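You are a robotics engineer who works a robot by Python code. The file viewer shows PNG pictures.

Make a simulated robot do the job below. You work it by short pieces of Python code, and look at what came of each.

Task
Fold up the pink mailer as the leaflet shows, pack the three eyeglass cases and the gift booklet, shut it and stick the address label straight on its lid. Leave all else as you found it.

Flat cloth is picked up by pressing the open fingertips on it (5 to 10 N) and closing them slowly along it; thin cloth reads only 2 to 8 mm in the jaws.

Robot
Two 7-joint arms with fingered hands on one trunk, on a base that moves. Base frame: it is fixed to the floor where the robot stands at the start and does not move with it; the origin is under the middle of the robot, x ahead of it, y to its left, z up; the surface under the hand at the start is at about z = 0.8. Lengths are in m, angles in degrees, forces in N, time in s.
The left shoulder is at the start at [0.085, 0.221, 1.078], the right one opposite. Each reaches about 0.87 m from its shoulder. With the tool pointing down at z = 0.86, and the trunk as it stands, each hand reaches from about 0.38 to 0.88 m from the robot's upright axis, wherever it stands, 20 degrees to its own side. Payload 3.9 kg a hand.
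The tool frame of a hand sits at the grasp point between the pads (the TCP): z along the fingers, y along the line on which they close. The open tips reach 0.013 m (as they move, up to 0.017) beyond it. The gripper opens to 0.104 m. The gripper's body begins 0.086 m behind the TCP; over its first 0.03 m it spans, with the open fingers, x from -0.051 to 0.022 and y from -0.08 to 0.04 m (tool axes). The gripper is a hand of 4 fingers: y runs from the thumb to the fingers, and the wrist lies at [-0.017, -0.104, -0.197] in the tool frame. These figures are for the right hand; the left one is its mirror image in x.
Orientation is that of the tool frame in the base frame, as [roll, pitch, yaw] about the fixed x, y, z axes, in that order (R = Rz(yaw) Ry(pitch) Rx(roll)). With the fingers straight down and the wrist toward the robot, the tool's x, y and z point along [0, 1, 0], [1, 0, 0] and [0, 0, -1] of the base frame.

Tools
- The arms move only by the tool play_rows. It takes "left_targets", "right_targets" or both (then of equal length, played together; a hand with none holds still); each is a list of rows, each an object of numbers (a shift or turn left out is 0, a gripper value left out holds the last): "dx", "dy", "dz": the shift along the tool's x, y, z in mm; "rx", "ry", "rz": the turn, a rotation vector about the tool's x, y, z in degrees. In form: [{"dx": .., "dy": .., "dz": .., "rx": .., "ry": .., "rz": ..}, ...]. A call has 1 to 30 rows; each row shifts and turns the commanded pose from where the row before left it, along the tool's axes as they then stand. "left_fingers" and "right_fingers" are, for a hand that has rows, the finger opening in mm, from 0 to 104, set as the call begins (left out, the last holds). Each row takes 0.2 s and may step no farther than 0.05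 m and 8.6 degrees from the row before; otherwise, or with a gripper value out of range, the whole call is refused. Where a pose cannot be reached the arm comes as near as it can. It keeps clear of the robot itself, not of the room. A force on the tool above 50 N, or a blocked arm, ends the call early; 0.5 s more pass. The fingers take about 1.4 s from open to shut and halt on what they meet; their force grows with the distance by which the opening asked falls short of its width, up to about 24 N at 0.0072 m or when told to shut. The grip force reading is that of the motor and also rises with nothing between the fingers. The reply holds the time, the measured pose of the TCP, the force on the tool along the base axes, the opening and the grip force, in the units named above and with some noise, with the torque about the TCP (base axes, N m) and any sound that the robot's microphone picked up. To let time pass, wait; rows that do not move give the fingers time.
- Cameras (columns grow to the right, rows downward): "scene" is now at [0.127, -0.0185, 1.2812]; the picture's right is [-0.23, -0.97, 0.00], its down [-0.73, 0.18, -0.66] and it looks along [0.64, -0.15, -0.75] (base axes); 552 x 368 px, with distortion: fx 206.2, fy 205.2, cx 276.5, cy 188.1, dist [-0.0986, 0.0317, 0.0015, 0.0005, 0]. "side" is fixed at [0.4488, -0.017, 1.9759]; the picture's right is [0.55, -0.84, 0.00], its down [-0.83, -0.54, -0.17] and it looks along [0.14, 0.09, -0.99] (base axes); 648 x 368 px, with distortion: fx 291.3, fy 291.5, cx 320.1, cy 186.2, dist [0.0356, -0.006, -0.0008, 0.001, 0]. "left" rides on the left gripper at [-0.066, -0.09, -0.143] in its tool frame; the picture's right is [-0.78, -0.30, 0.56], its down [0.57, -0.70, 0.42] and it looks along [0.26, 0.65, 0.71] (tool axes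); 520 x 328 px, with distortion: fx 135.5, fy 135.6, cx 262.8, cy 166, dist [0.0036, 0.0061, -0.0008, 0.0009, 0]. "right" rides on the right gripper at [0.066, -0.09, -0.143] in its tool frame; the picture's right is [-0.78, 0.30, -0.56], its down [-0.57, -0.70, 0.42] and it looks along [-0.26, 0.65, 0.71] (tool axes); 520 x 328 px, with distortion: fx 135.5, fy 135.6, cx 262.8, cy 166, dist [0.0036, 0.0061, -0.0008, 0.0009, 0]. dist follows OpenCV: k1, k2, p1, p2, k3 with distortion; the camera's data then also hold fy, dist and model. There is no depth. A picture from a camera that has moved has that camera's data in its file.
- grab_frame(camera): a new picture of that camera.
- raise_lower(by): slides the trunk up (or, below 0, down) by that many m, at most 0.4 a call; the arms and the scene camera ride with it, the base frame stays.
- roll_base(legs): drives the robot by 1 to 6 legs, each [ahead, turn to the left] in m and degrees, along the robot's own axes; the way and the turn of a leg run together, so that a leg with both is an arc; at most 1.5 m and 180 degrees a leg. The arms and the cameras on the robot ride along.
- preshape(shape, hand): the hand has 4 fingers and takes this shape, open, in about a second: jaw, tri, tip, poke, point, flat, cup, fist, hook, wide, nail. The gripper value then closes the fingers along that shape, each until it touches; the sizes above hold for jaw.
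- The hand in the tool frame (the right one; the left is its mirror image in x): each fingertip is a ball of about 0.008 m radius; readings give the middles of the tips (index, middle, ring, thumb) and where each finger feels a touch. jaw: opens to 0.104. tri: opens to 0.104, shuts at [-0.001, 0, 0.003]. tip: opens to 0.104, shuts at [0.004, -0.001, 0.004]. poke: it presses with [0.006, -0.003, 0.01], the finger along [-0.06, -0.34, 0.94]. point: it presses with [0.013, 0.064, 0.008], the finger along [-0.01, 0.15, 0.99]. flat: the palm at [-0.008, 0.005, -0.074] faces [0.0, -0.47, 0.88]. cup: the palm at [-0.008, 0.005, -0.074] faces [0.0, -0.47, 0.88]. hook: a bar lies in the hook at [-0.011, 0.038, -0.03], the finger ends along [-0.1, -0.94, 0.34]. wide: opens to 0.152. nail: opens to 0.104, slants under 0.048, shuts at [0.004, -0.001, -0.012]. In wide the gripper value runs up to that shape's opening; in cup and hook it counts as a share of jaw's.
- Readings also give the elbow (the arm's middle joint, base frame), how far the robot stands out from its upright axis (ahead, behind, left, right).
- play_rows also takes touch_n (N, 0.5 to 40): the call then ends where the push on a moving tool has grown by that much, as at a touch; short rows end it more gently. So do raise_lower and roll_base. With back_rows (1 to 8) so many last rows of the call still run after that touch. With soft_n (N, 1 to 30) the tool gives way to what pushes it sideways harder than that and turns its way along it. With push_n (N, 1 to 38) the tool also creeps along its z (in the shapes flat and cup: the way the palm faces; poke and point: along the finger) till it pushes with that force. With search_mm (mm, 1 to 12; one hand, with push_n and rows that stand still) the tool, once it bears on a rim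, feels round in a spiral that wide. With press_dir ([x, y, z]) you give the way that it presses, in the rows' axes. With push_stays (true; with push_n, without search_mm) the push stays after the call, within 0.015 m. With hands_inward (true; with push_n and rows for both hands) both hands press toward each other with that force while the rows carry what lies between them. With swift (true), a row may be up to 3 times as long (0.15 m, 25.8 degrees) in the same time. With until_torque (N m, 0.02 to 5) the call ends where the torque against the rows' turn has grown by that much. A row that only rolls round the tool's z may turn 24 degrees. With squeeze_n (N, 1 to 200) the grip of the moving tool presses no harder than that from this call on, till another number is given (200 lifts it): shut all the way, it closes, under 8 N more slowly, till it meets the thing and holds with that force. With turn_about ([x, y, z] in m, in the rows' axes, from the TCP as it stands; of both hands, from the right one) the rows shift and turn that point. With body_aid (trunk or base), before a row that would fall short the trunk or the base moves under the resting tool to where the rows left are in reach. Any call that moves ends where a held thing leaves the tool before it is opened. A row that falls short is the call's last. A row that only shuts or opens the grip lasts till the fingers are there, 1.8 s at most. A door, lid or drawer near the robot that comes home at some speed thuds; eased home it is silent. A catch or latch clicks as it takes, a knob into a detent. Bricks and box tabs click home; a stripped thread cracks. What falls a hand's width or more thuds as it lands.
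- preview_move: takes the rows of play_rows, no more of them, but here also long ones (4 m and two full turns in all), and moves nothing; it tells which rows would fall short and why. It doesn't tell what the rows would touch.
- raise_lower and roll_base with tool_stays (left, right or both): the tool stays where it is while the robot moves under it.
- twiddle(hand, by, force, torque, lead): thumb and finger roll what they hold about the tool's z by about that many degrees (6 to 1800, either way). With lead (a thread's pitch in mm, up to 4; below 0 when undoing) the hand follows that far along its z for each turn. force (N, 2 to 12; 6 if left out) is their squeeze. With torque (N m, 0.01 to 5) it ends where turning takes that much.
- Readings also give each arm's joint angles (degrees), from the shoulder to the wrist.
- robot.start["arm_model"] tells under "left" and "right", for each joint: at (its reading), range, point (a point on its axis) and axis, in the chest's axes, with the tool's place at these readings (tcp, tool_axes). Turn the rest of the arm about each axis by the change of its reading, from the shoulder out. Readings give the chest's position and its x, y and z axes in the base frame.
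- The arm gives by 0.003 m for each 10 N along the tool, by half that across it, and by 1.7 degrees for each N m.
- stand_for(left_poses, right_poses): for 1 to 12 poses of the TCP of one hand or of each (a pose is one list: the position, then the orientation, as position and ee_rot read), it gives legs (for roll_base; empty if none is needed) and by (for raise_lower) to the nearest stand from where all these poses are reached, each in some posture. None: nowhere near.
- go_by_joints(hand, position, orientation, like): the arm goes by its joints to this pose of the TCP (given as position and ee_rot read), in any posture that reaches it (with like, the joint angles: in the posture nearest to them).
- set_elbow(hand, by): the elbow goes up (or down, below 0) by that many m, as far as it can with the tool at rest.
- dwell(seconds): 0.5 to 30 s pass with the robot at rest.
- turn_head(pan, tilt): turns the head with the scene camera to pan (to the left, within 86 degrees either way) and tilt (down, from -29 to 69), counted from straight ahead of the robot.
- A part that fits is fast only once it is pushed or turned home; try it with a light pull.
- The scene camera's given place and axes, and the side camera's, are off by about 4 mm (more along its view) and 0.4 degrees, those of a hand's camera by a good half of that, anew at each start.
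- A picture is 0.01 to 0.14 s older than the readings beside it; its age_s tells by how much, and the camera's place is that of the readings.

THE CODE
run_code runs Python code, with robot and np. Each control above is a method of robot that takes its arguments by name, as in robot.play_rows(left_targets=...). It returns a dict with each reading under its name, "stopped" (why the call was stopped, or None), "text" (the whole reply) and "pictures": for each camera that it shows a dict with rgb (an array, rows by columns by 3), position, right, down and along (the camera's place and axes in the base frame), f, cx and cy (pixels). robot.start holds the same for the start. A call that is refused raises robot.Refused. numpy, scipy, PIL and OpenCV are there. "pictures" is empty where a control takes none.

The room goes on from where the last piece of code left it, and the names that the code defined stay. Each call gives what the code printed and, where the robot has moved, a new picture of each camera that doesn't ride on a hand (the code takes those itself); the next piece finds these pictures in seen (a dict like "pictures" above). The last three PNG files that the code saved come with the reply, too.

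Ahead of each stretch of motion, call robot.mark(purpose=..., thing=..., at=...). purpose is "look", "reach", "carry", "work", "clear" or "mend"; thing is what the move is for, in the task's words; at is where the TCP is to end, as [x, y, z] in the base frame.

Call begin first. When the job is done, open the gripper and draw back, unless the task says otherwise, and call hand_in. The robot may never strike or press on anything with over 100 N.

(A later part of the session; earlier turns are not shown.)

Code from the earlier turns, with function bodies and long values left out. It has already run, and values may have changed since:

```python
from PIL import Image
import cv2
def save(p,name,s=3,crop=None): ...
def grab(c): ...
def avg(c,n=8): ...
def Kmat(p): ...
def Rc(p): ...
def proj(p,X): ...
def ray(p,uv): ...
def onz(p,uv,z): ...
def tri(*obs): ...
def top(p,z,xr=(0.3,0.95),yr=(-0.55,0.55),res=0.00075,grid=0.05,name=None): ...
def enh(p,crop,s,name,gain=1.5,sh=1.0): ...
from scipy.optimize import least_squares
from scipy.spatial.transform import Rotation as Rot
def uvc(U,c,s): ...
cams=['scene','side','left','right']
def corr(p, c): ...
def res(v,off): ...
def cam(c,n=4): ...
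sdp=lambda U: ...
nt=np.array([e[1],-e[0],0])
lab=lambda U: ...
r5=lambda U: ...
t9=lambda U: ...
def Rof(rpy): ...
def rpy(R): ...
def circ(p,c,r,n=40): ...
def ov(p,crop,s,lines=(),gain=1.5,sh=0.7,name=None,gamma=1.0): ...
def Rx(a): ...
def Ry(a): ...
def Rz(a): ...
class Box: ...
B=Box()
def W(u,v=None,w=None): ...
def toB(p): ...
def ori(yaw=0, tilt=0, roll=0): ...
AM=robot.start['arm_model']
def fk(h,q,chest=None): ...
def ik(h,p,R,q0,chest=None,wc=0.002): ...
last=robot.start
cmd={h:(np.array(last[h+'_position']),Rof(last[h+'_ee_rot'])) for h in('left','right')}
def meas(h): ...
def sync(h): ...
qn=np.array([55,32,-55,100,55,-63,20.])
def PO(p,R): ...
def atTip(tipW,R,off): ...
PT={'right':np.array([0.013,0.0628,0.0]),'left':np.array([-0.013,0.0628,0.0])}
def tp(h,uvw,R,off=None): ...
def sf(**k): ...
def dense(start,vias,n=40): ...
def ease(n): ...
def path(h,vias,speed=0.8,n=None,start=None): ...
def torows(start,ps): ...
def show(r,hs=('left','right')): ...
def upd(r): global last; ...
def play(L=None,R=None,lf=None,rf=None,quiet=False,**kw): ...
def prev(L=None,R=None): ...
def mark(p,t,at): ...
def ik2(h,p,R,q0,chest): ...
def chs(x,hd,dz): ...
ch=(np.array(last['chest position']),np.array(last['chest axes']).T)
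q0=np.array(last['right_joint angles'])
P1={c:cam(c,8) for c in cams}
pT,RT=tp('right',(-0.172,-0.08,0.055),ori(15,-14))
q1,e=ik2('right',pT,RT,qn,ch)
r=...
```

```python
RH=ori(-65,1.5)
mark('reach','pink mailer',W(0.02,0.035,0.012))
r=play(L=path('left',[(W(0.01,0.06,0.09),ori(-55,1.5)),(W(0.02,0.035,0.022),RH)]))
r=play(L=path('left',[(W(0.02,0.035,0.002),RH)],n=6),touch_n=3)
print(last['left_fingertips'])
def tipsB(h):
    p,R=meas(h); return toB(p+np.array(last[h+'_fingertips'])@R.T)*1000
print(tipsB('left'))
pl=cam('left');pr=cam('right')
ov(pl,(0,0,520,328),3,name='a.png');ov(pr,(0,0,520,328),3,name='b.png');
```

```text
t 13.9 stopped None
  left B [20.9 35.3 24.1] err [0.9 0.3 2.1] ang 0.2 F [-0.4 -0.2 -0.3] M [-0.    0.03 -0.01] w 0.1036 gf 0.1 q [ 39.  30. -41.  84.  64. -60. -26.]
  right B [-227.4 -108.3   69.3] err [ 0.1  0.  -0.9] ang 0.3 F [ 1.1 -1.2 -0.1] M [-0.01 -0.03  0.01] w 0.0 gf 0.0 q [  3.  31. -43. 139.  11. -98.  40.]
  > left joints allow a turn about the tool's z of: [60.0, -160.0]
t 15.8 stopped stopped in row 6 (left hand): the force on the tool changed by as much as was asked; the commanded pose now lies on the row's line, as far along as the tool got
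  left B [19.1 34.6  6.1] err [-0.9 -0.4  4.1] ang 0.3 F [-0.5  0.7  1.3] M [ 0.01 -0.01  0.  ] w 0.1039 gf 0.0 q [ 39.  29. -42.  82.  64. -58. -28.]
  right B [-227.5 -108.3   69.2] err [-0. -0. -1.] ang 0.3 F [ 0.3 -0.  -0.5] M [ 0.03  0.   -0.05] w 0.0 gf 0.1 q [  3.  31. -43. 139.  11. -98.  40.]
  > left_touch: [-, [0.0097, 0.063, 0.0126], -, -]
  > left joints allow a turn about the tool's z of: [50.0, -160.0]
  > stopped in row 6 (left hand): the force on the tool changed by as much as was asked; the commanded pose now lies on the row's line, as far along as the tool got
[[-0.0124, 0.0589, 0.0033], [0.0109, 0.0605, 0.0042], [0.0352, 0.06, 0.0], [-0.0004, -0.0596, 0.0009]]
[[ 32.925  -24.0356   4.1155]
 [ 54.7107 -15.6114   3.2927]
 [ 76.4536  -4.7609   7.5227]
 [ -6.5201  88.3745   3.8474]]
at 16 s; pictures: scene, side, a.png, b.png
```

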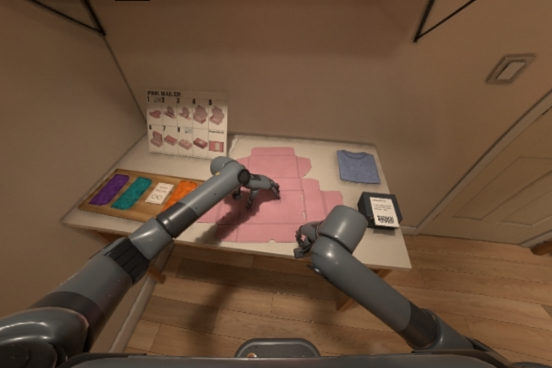

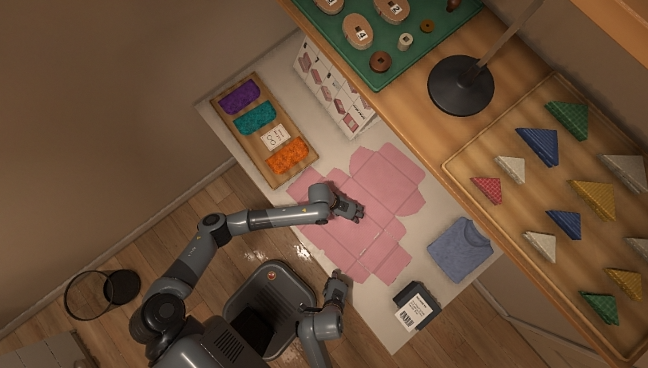

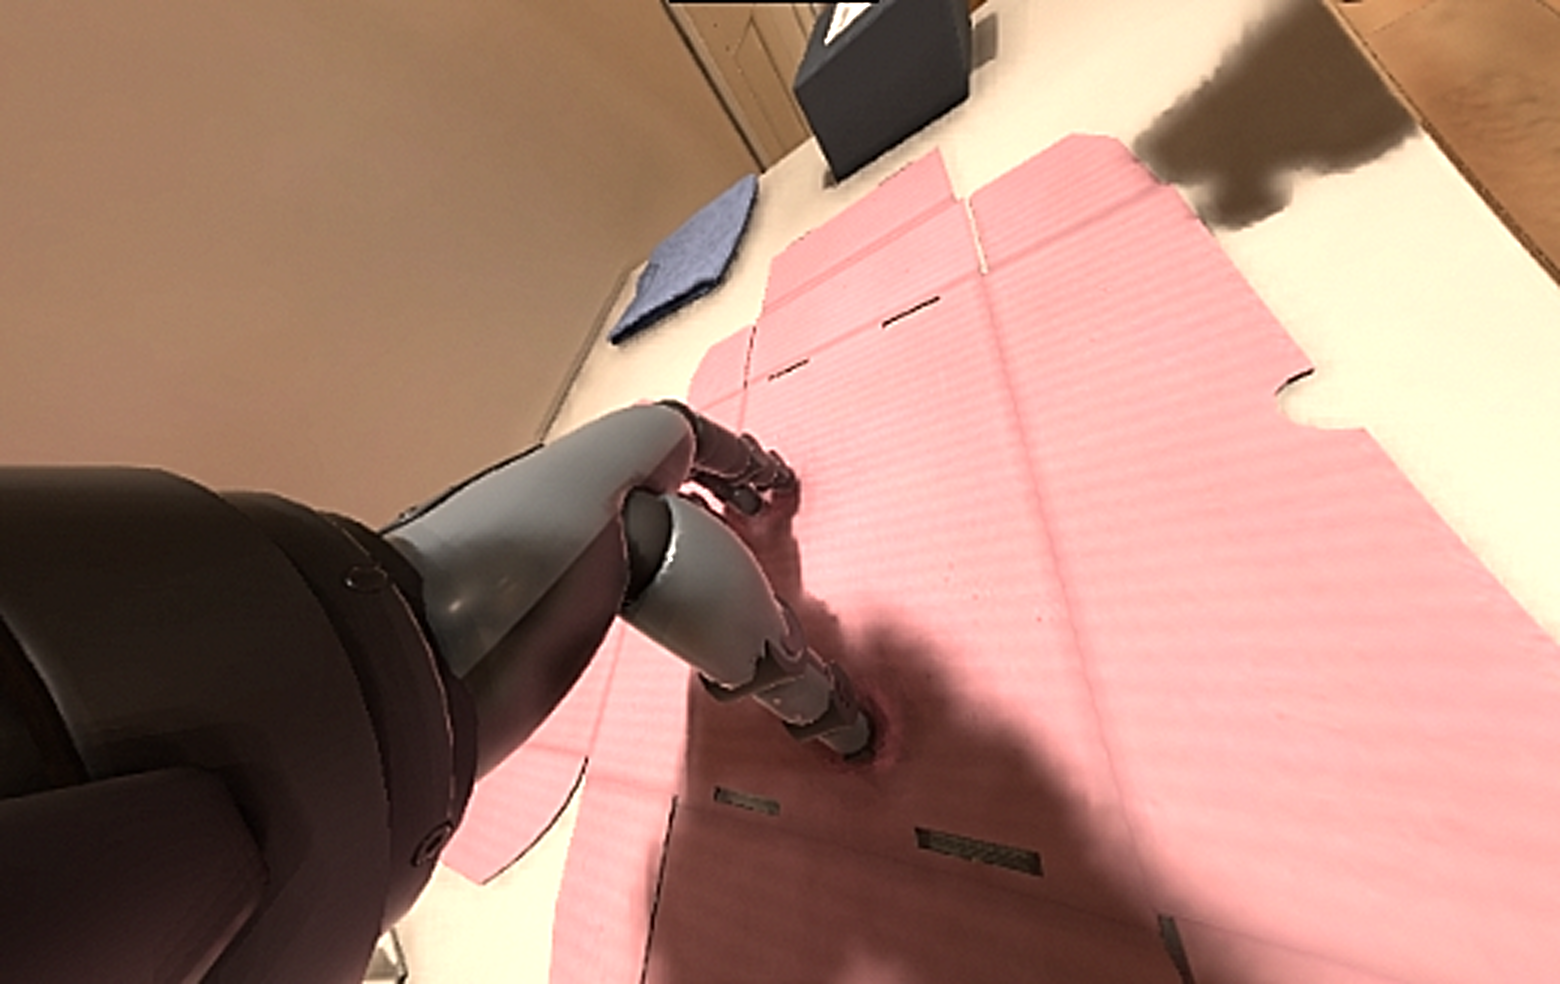

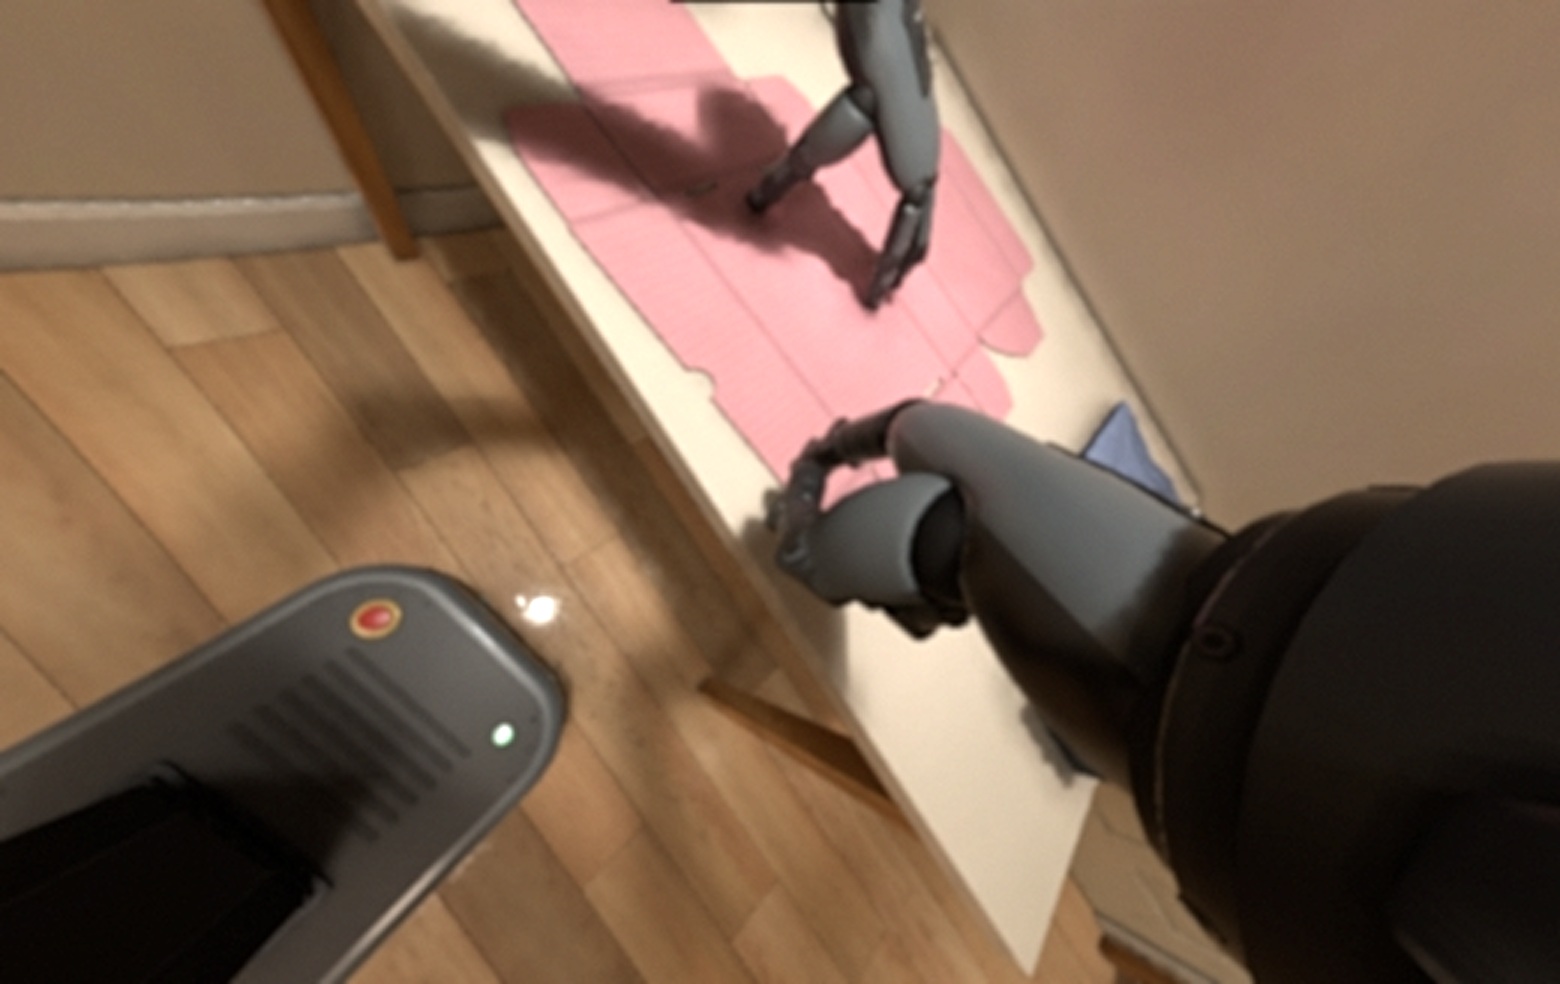

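```python
mark('work','pink mailer',cmd['left'][0])
r=play(L=[cmd['left']]*4,push_n=16,push_stays=True); sync('left'); print(tipsB('left'))
B.c[2]=0.803
def topB(p,w=0,ur=(-0.2,0.4),vr=(-0.32,0.32),res=0.0005,grid=0.02,name=None,gain=1.3,lines=()):
    us=np.arange(ur[1],ur[0],-res); vs=np.arange(vr[1],vr[0],-res)
    Xb=np.stack(list(np.meshgrid(us,vs,indexing='ij'))+[np.full((len(us),len(vs)),w)],-1)
    uv=proj(p,W(Xb)).astype(np.float32)
    im=np.clip(cv2.remap(p['rgb'],uv[...,0],uv[...,1],cv2.INTER_CUBIC)*gain,0,255).astype(np.uint8)
    if grid:
        gu=np.arange(np.ceil(ur[0]/grid-1e-9)*grid,ur[1],grid);gv=np.arange(np.ceil(vr[0]/grid-1e-9)*grid,vr[1],grid)
        for x in gu:
            r_=int(round((ur[1]-x)/res)); cv2.putText(im,'%d'%round(x*1000),(0,r_+4),0,0.4,(0,0,255),1)
            for y in gv: cv2.drawMarker(im,(int(round((vr[1]-y)/res)),r_),(0,160,255),0,5,1)
        for y in gv: cv2.putText(im,'%d'%round(y*1000),(int(round((vr[1]-y)/res))-12,10),0,0.4,(0,0,255),1)
    if name: Image.fromarray(im).save(name)
    return im
pl=cam('left',8);pr=cam('right',8);ps_=cam('side',8)
topB(pl,ur=(-0.18,0.2),vr=(-0.3,0.2),res=0.00033,name='a.png');topB(pr,ur=(-0.18,0.2),vr=(-0.3,0.2),res=0.00033,name='b.png');topB(P1['side'],name='c.png');
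```

```text
t 17.1 stopped None
  left B [19.3 34.1  3.5] err [ 0.2 -0.5 -2.6] ang 1.0 F [-2.8  0.6 14.5] M [-0.2  -0.14 -0.04] w 0.1015 gf 0.1 q [ 38.  29. -42.  82.  64. -57. -29.]
  right B [-229.4 -108.6   70.3] err [-1.9 -0.2  0.1] ang 0.2 F [0.1 0.6 0.9] M [0.01 0.01 0.  ] w 0.0 gf 0.2 q [  3.  31. -43. 139.  11. -98.  40.]
  > left_mean force: [-1.65, 0.87, 10.85]
  > left_still pressing with: 16
  > left_touch: [-, [0.009, 0.0625, 0.0121], -, [0.0002, -0.0608, 0.007]]
  > right_mean force: [0.1, -0.02, -0.11]
  > left joints allow a turn about the tool's z of: [50.0, -150.0]
[[ 33.1218 -24.5309   2.3553]
 [ 53.821  -15.192    1.7655]
 [ 76.6054  -5.2195   6.1104]
 [ -6.5297  88.8436  -0.2269]]
at 17 s; pictures: scene, side, a.png, b.png, c.png
```

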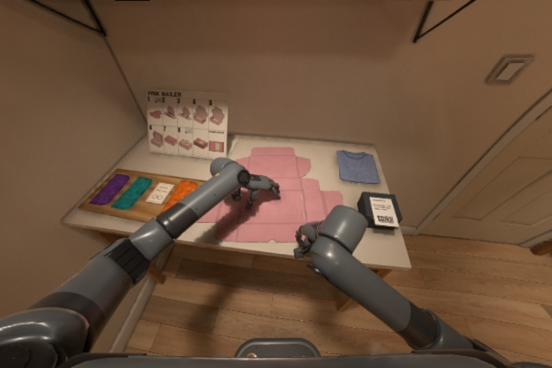

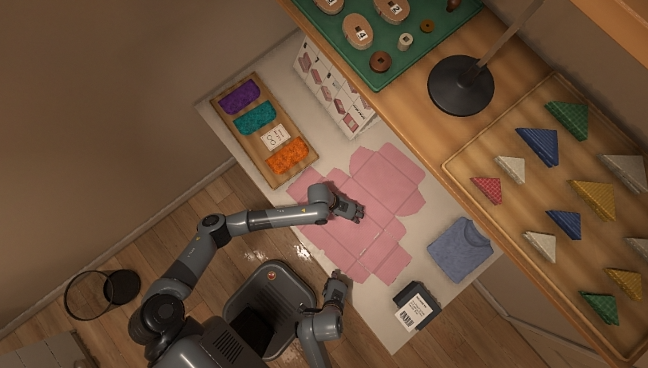

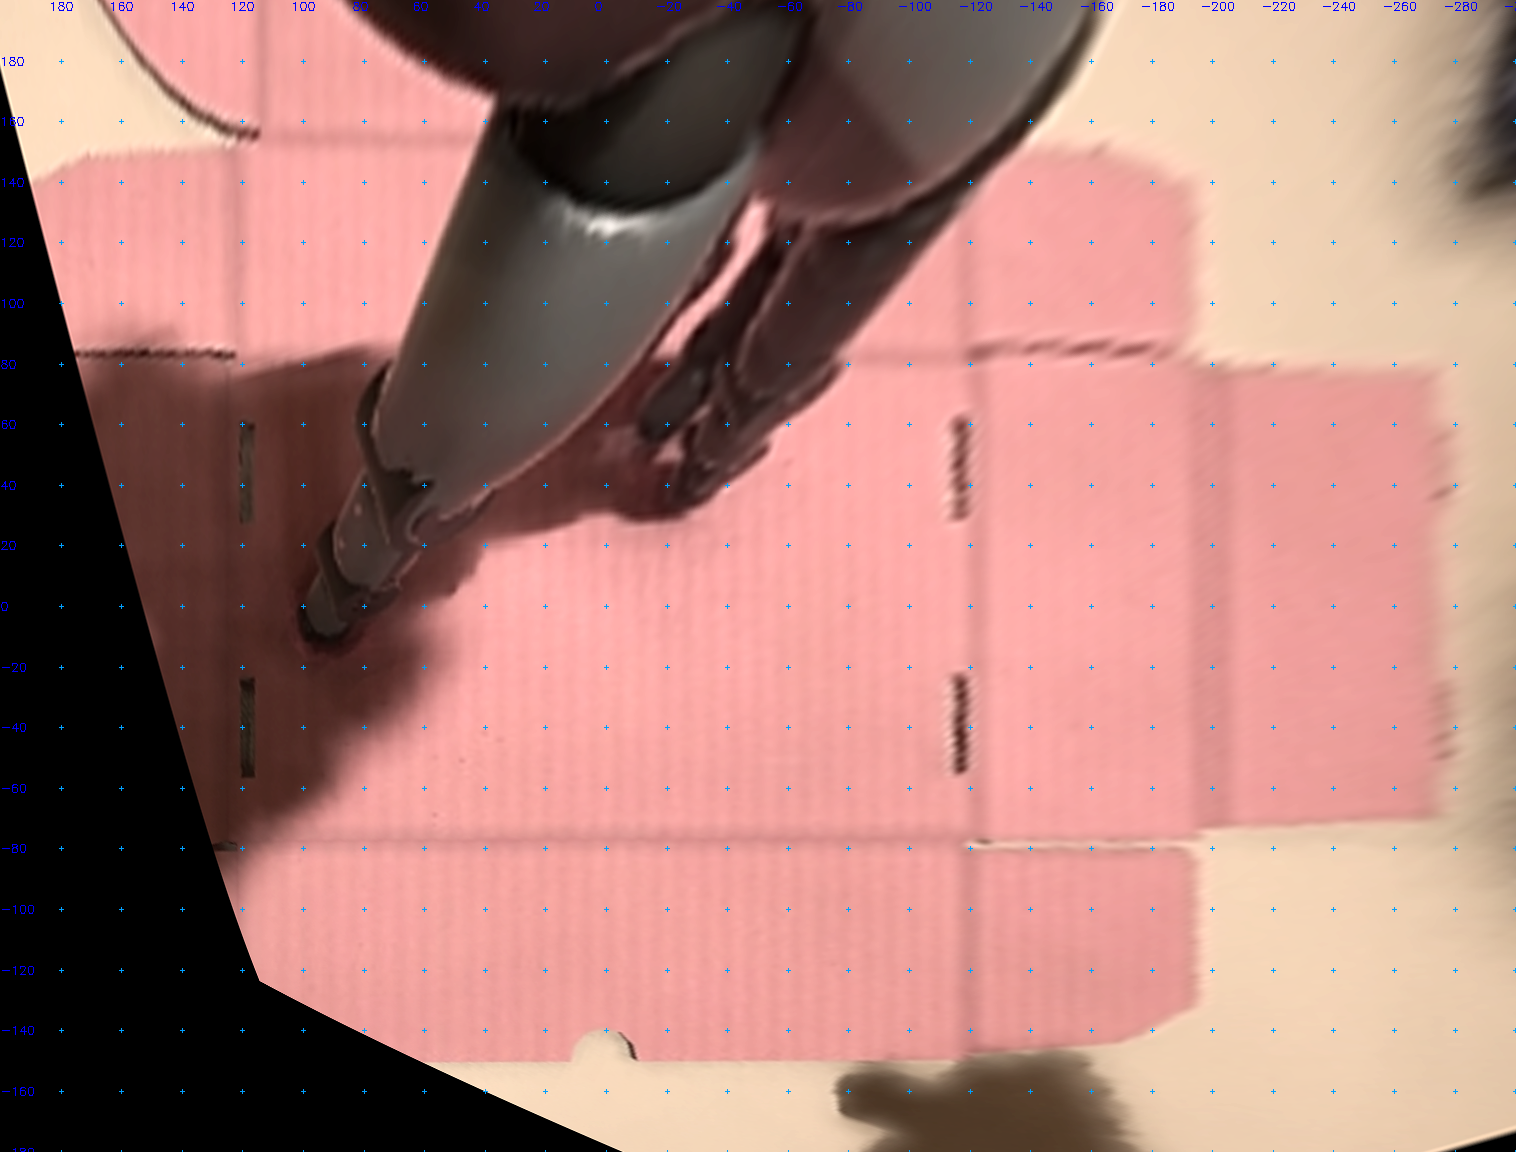

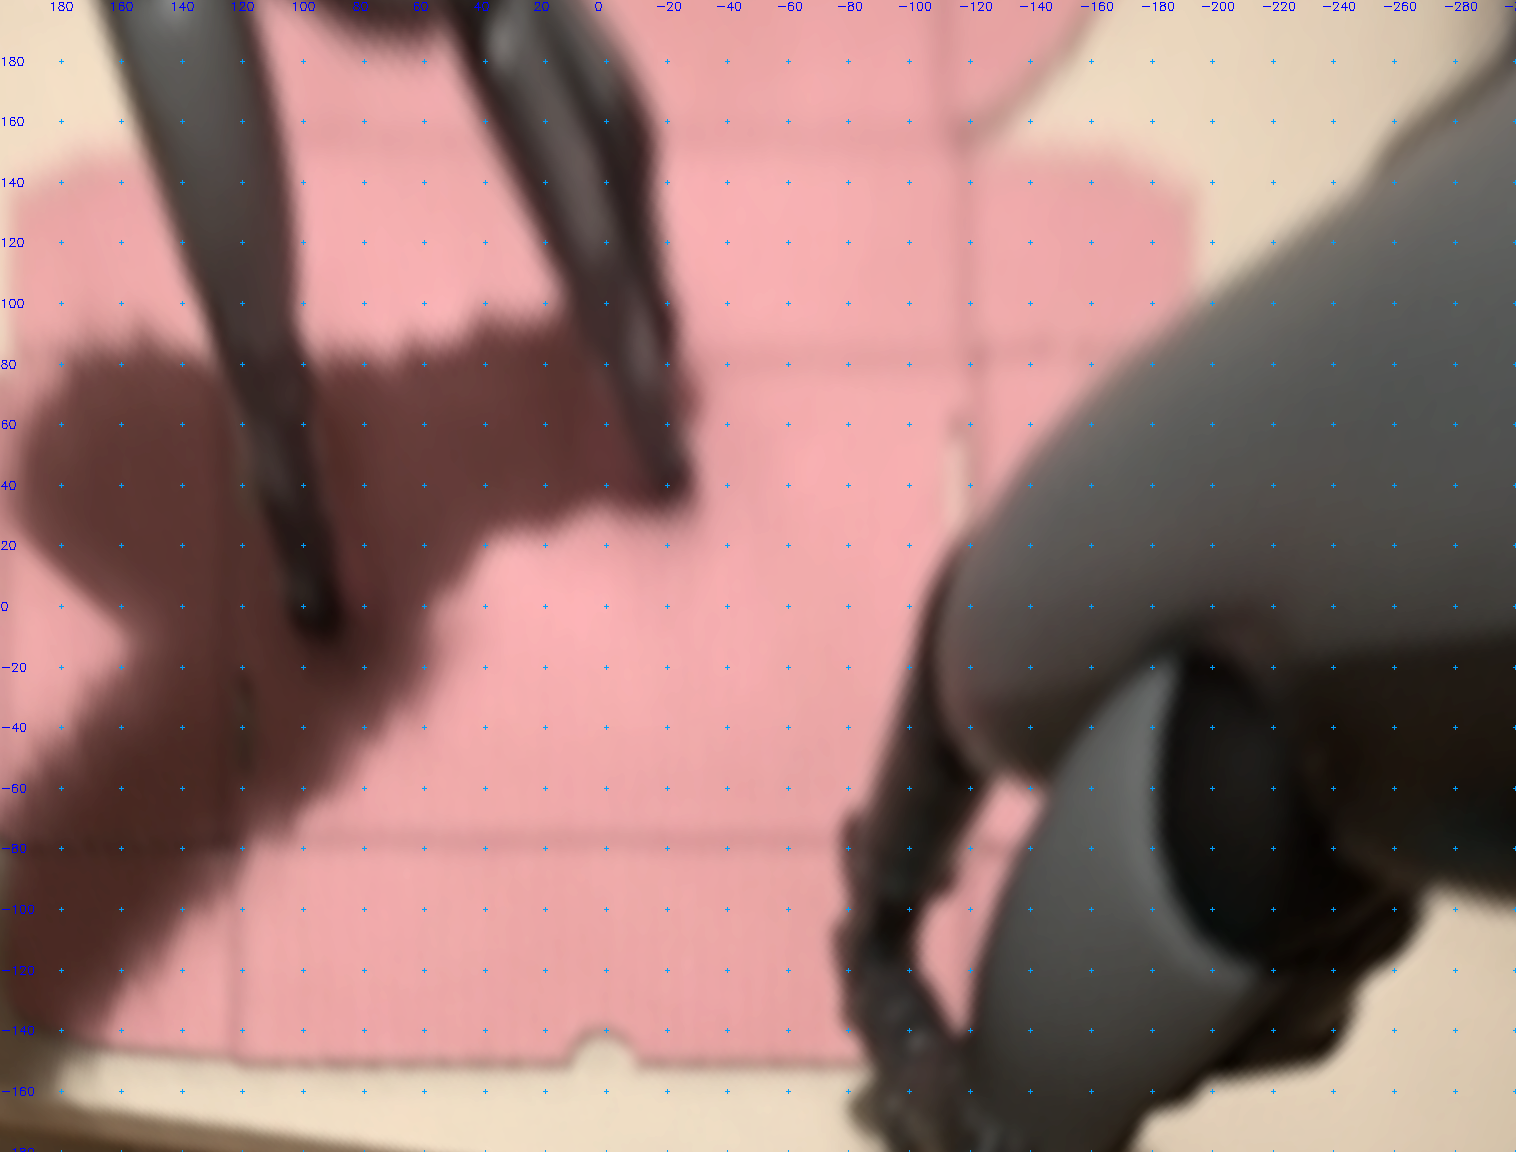

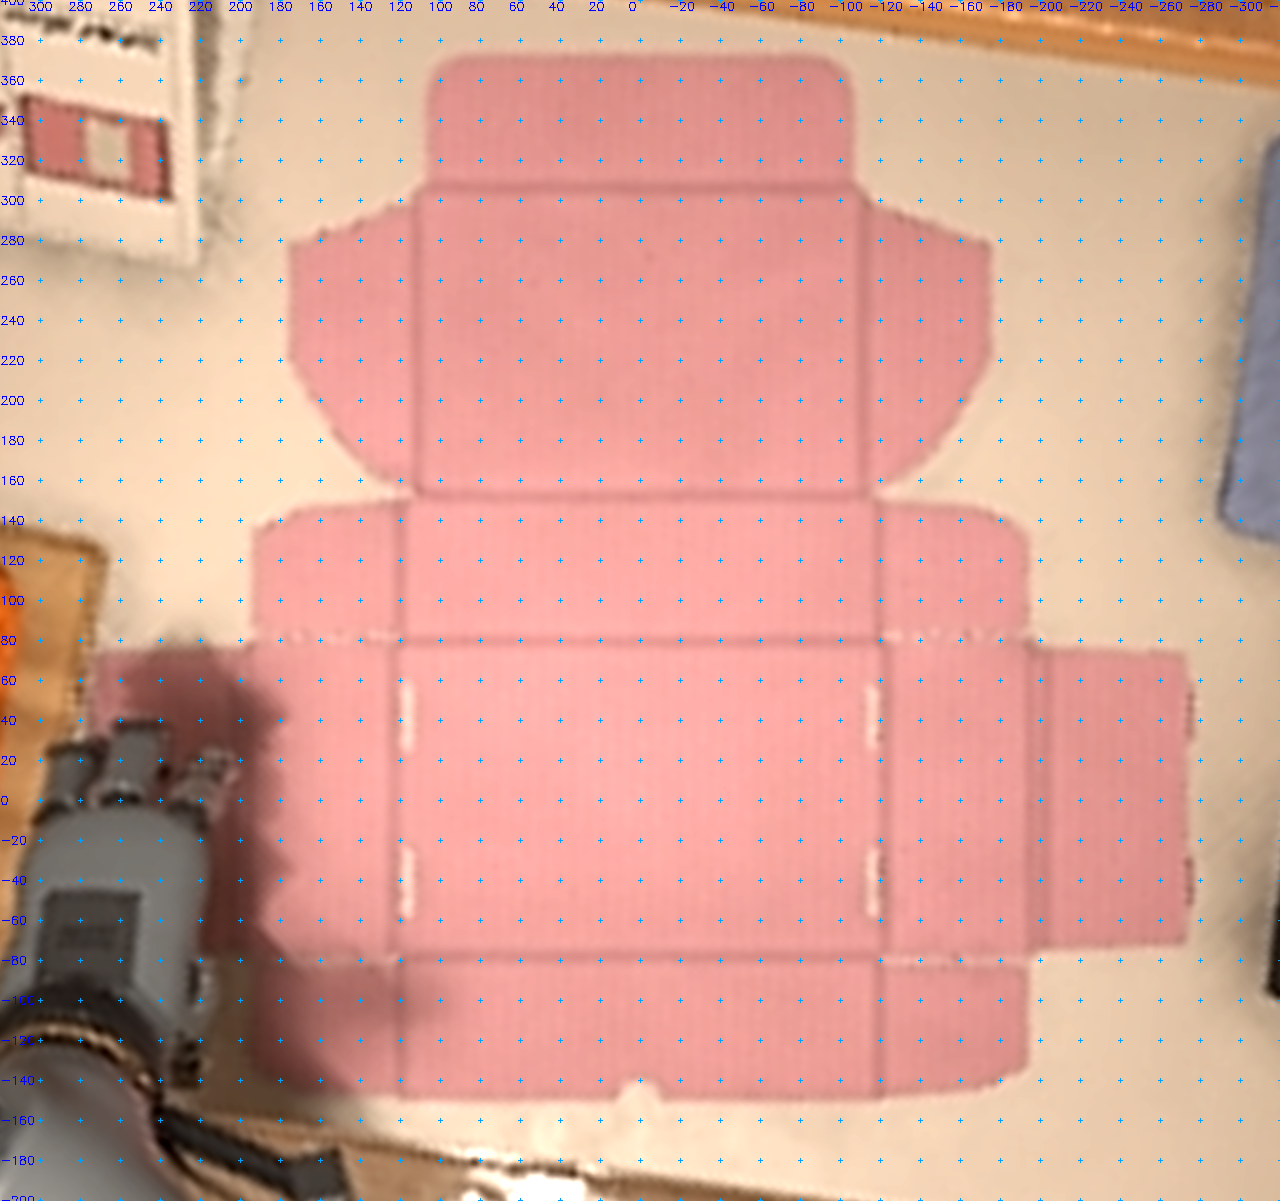

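```python
B.c=W(0.0015,0.0005,0)
RS=ori(15,-14)
mark('reach','pink mailer',tp('right',(-0.163,-0.08,0.006),RS)[0])
r=play(R=path('right',[tp('right',(-0.165,-0.08,0.013),RS)],speed=0.5),quiet=True)
r=play(R=path('right',[tp('right',(-0.164,-0.08,0.002),RS)],n=8),touch_n=1.5)
print(tipsB('right'),last['right_fingertips'])
```

```text
t 21.2 stopped stopped in row 8 (right hand): the force on the tool changed by as much as was asked; the commanded pose now lies on the row's line, as far along as the tool got
  left B [17.  34.6 10.8] err [-0.8  1.   2.3] ang 0.5 F [-3.3  2.7 17.7] M [-0.04 -0.07 -0.08] w 0.0939 gf 0.1 q [ 38.  29. -42.  81.  64. -57. -29.]
  right B [-220.1 -107.1   19.1] err [-0.6  1.2  1.9] ang 0.1 F [ 0.3  1.1 -0.1] M [ 0.02  0.   -0.01] w 0.0961 gf 0.0 q [  0.  32. -45. 130.   9. -88.  39.]
  > left_still pressing with: 16
  > left_touch: [-, [0.0092, 0.0642, 0.012], -, [-0.0036, -0.0651, 0.0077]]
  > right joints allow a turn about the tool's z of: [60.0, -240.0]
  > stopped in row 8 (right hand): the force on the tool changed by as much as was asked; the commanded pose now lies on the row's line, as far along as the tool got
[[-163.9727  -78.0819    5.4836]
 [-211.3964 -116.2976   75.4983]
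 [-207.7255 -134.5798   80.6069]
 [-190.5481  -79.1606   37.4194]] [[0.0135, 0.0632, -0.0017], [-0.011, -0.0078, -0.0562], [-0.0296, -0.0102, -0.0609], [0.0194, 0.0303, -0.0264]]
at 21 s; pictures: scene, side
```

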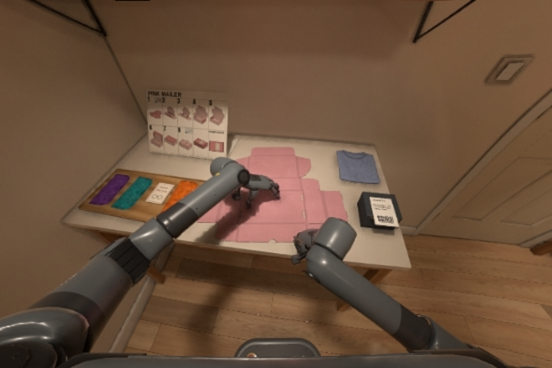

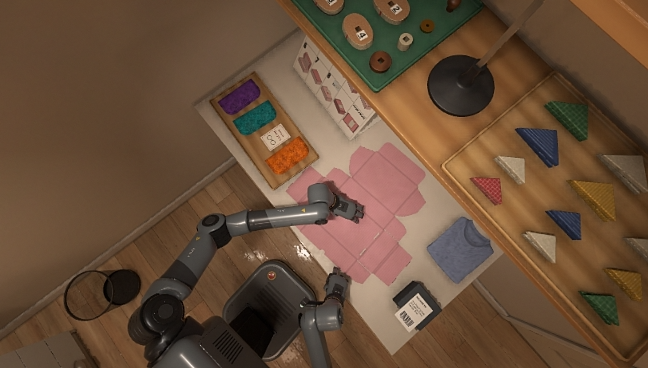

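```python
r=robot.grab_frame(camera='left'); print(r.keys()); print(r['text'][:1500])
print(last['left_fingertips'],tipsB('left'))
pl=cam('left',8)
ov(pl,(200,120,330,270),8,name='a.png',gamma=0.7,gain=1.2);
```

```text
dict_keys(['stopped', 'text', 'taken', 'pictures'])
taken
[[-0.0124, 0.0589, 0.0033], [0.0106, 0.06, 0.004], [0.0352, 0.06, 0.0], [-0.0005, -0.0602, 0.0004]] [[ 30.6405 -24.0849   9.2652]
 [ 51.9757 -15.41     8.7607]
 [ 74.207   -4.9437  12.9303]
 [ -8.7544  88.9739   8.5058]]
at 24 s; pictures: a.png
```

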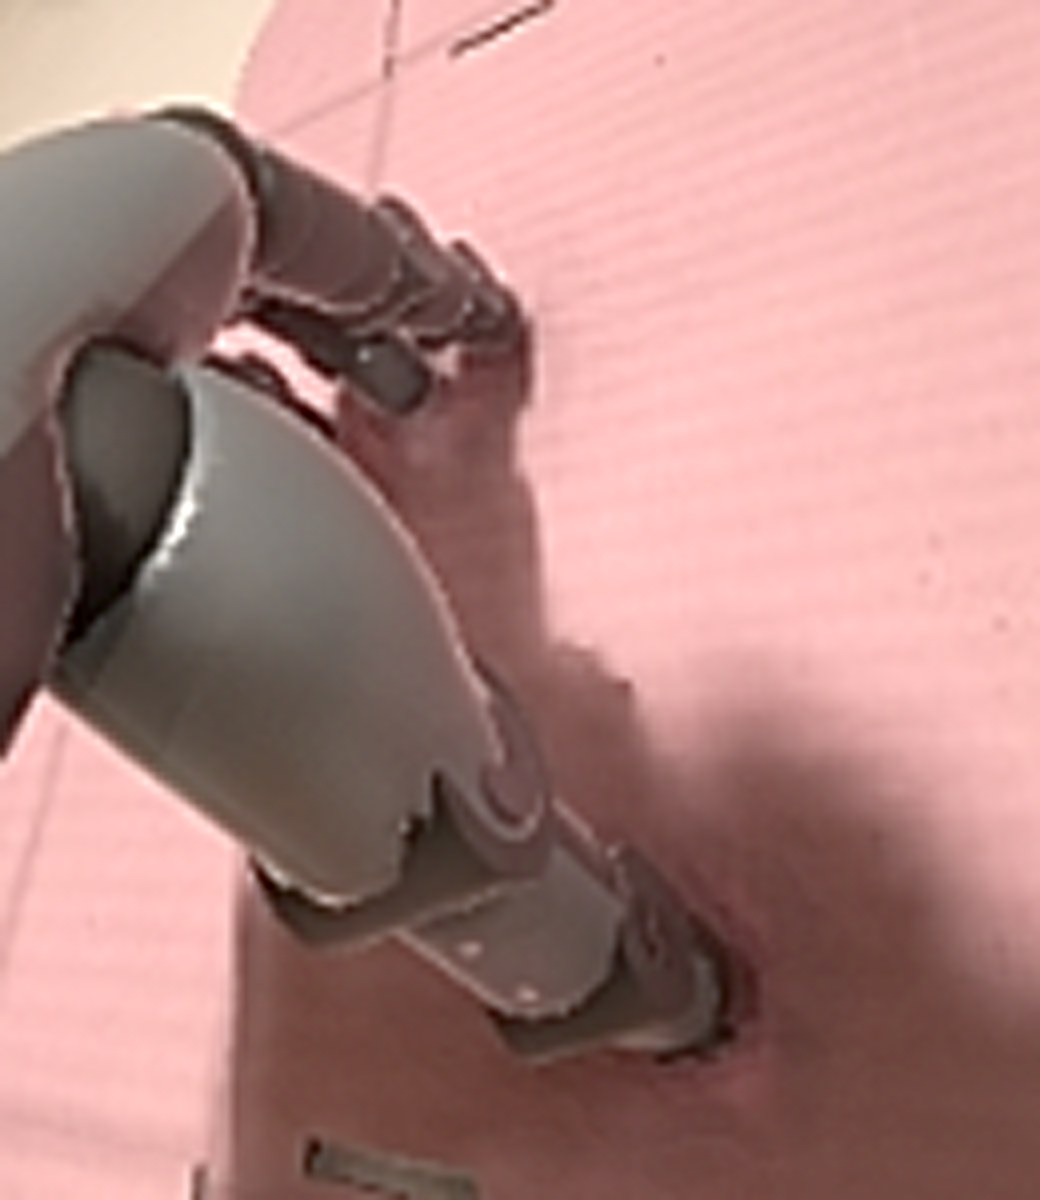

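```python
def shiftB(h,du=0,dv=0,dw=0,base=None):
    p,R=base or cmd[h]; return (p+Rz(B.yaw)@np.array([du,dv,dw]),R)
mark('work','pink mailer',shiftB('right',0.011)[0])
r=play(R=path('right',[shiftB('right',0.011,0,-0.0003)],n=8),touch_n=3.5)
print(tipsB('right'),last['right_fingertips'],last['left_fingertips'])
```

```text
t 25.5 stopped stopped in row 6 (right hand): the force on the tool changed by as much as was asked; the commanded pose now lies on the row's line, as far along as the tool got
  left B [18.4 34.3  9.3] err [0.6 0.7 0.8] ang 0.5 F [-2.5  2.5 15.7] M [ 0.02  0.   -0.11] w 0.0935 gf 0.1 q [ 39.  29. -42.  81.  64. -58. -29.]
  right B [-212.3 -108.6   19.7] err [-3.2 -1.4  0.9] ang 0.2 F [-0.6 -0.3  0.2] M [ 0.02 -0.02  0.03] w 0.0 gf 0.0 q [  1.  32. -44. 130.   9. -88.  39.]
  > left_still pressing with: 16
  > left_touch: [-, [0.0085, 0.0624, 0.0121], -, [-0.0041, -0.0662, 0.0086]]
  > right_touch: [[0.0138, 0.0676, 0.0046], -, -, -]
  > right joints allow a turn about the tool's z of: [60.0, -240.0]
  > stopped in row 6 (right hand): the force on the tool changed by as much as was asked; the commanded pose now lies on the row's line, as far along as the tool got
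[[-156.7214  -80.269     4.83  ]
 [-203.6163 -117.7157   76.1088]
 [-199.8903 -135.9873   81.2152]
 [-182.8336  -80.4888   38.0818]] [[0.0127, 0.0628, -0.0002], [-0.011, -0.0078, -0.0562], [-0.0296, -0.0102, -0.0609], [0.0194, 0.0303, -0.0264]] [[-0.0124, 0.0589, 0.0033], [0.0106, 0.06, 0.004], [0.0352, 0.06, 0.0], [-0.0011, -0.0592, 0.0001]]
at 26 s; pictures: scene, side
```

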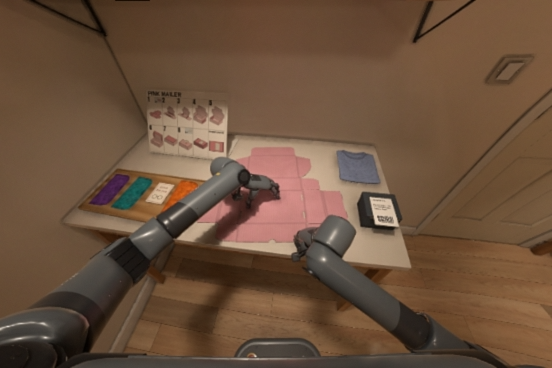

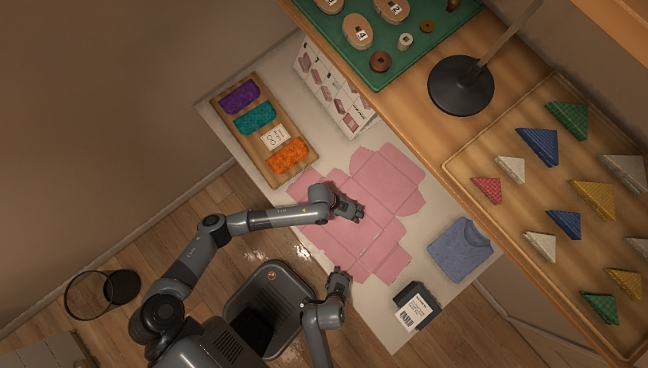

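```python
r=play(R=[shiftB('right',0.0015),shiftB('right',0.003)]+[shiftB('right',0.003)]*3)
print(tipsB('right')[0],last['right_fingertips'][0])
```

```text
t 29.0 stopped None
  left B [18.2 34.5  9.4] err [0.4 0.9 0.9] ang 0.5 F [-0.6  1.1 15.7] M [ 0.12  0.04 -0.02] w 0.0939 gf 0.1 q [ 39.  29. -42.  81.  64. -57. -28.]
  right B [-211.9 -108.8   19.8] err [-2.7 -0.2  0.1] ang 0.3 F [-4.6  1.   3.4] M [ 0.05 -0.07  0.12] w 0.096 gf 0.0 q [  2.  32. -44. 129.  10. -88.  38.]
  > left_mean force: [-0.48, 1.57, 15.36]
  > left_still pressing with: 16
  > left_touch: [-, [0.0087, 0.0619, 0.0116], -, [-0.0041, -0.0654, 0.0082]]
  > right_mean force: [-3.79, 1.35, 2.35]
  > right_touch: [[0.0096, 0.0679, 0.0037], -, -, -]
  > right joints allow a turn about the tool's z of: [60.0, -240.0]
[-158.1446  -80.1058    4.9497] [0.0133, 0.0613, 0.0002]
at 29 s; pictures: scene, side
```

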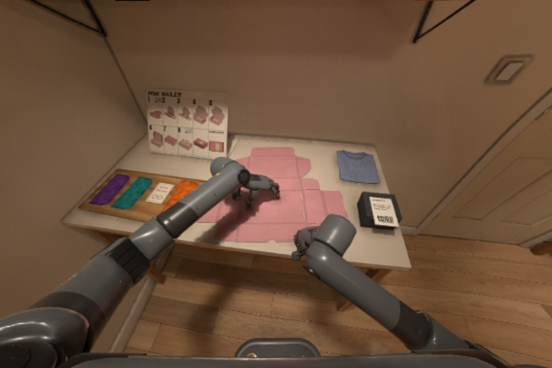

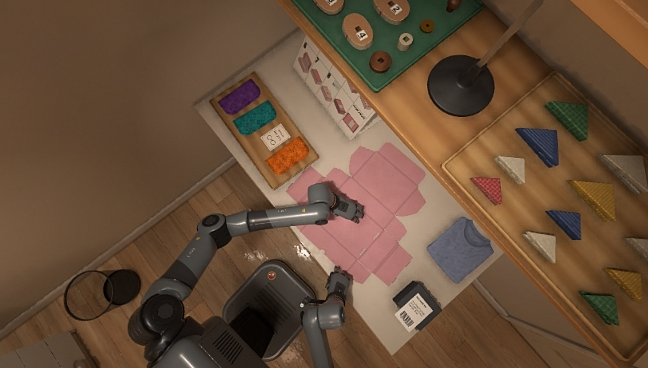

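```python
def tipcmd(h,off=None):
    p,R=cmd[h]; return toB(p+R@(PT[h] if off is None else off))
t0=tipcmd('right');print(t0)
Rr=0.0725-0.003; hg=np.array([-0.079,t0[1],-0.001])
off0=t0-(hg+[-Rr,0,0]);print(off0)
def fw(th,dr=0,tilt=-14): 
    a=np.radians(th); return tp('right',hg+(Rr+dr)*np.array([-np.cos(a),0,np.sin(a)])+off0,ori(15,tilt))
ps=[fw(th,-0.001,-14+max(0,th-8)*0.5) for th in (1.5,4,7,11,15,19,23,25)]
mark('work','pink mailer',ps[-1][0])
r=play(R=ps)
print(tipsB('right')[0])
pl=cam('left',4);pr=cam('right',4)
ov(pl,(260,0,520,220),5,name='a.png',gain=1.2);ov(pr,(130,0,390,220),5,name='b.png',gain=1.2);
```

```text
[-0.1538 -0.08    0.0046]
[-0.0053  0.      0.0056]
t 30.9 stopped None
  left B [18.9 34.2  9.5] err [1.1 0.6 1. ] ang 0.5 F [-2.2  1.1 15.9] M [ 0.12  0.04 -0.04] w 0.0934 gf 0.1 q [ 39.  29. -42.  81.  64. -58. -28.]
  right B [-205.  -108.4   39.5] err [-1.5  0.4 -0.1] ang 0.5 F [1.  0.6 0.3] M [-0.    0.02 -0.04] w 0.096 gf 0.1 q [ -2.  34. -44. 133.   3. -82.  40.]
  > left_still pressing with: 16
  > left_touch: [-, [0.0095, 0.0624, 0.0123], -, [-0.0039, -0.0651, 0.0069]]
  > right joints allow a turn about the tool's z of: [70.0, -250.0]
[-146.9452  -79.8989   33.9236]
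at 31 s; pictures: scene, side, a.png, b.png
```

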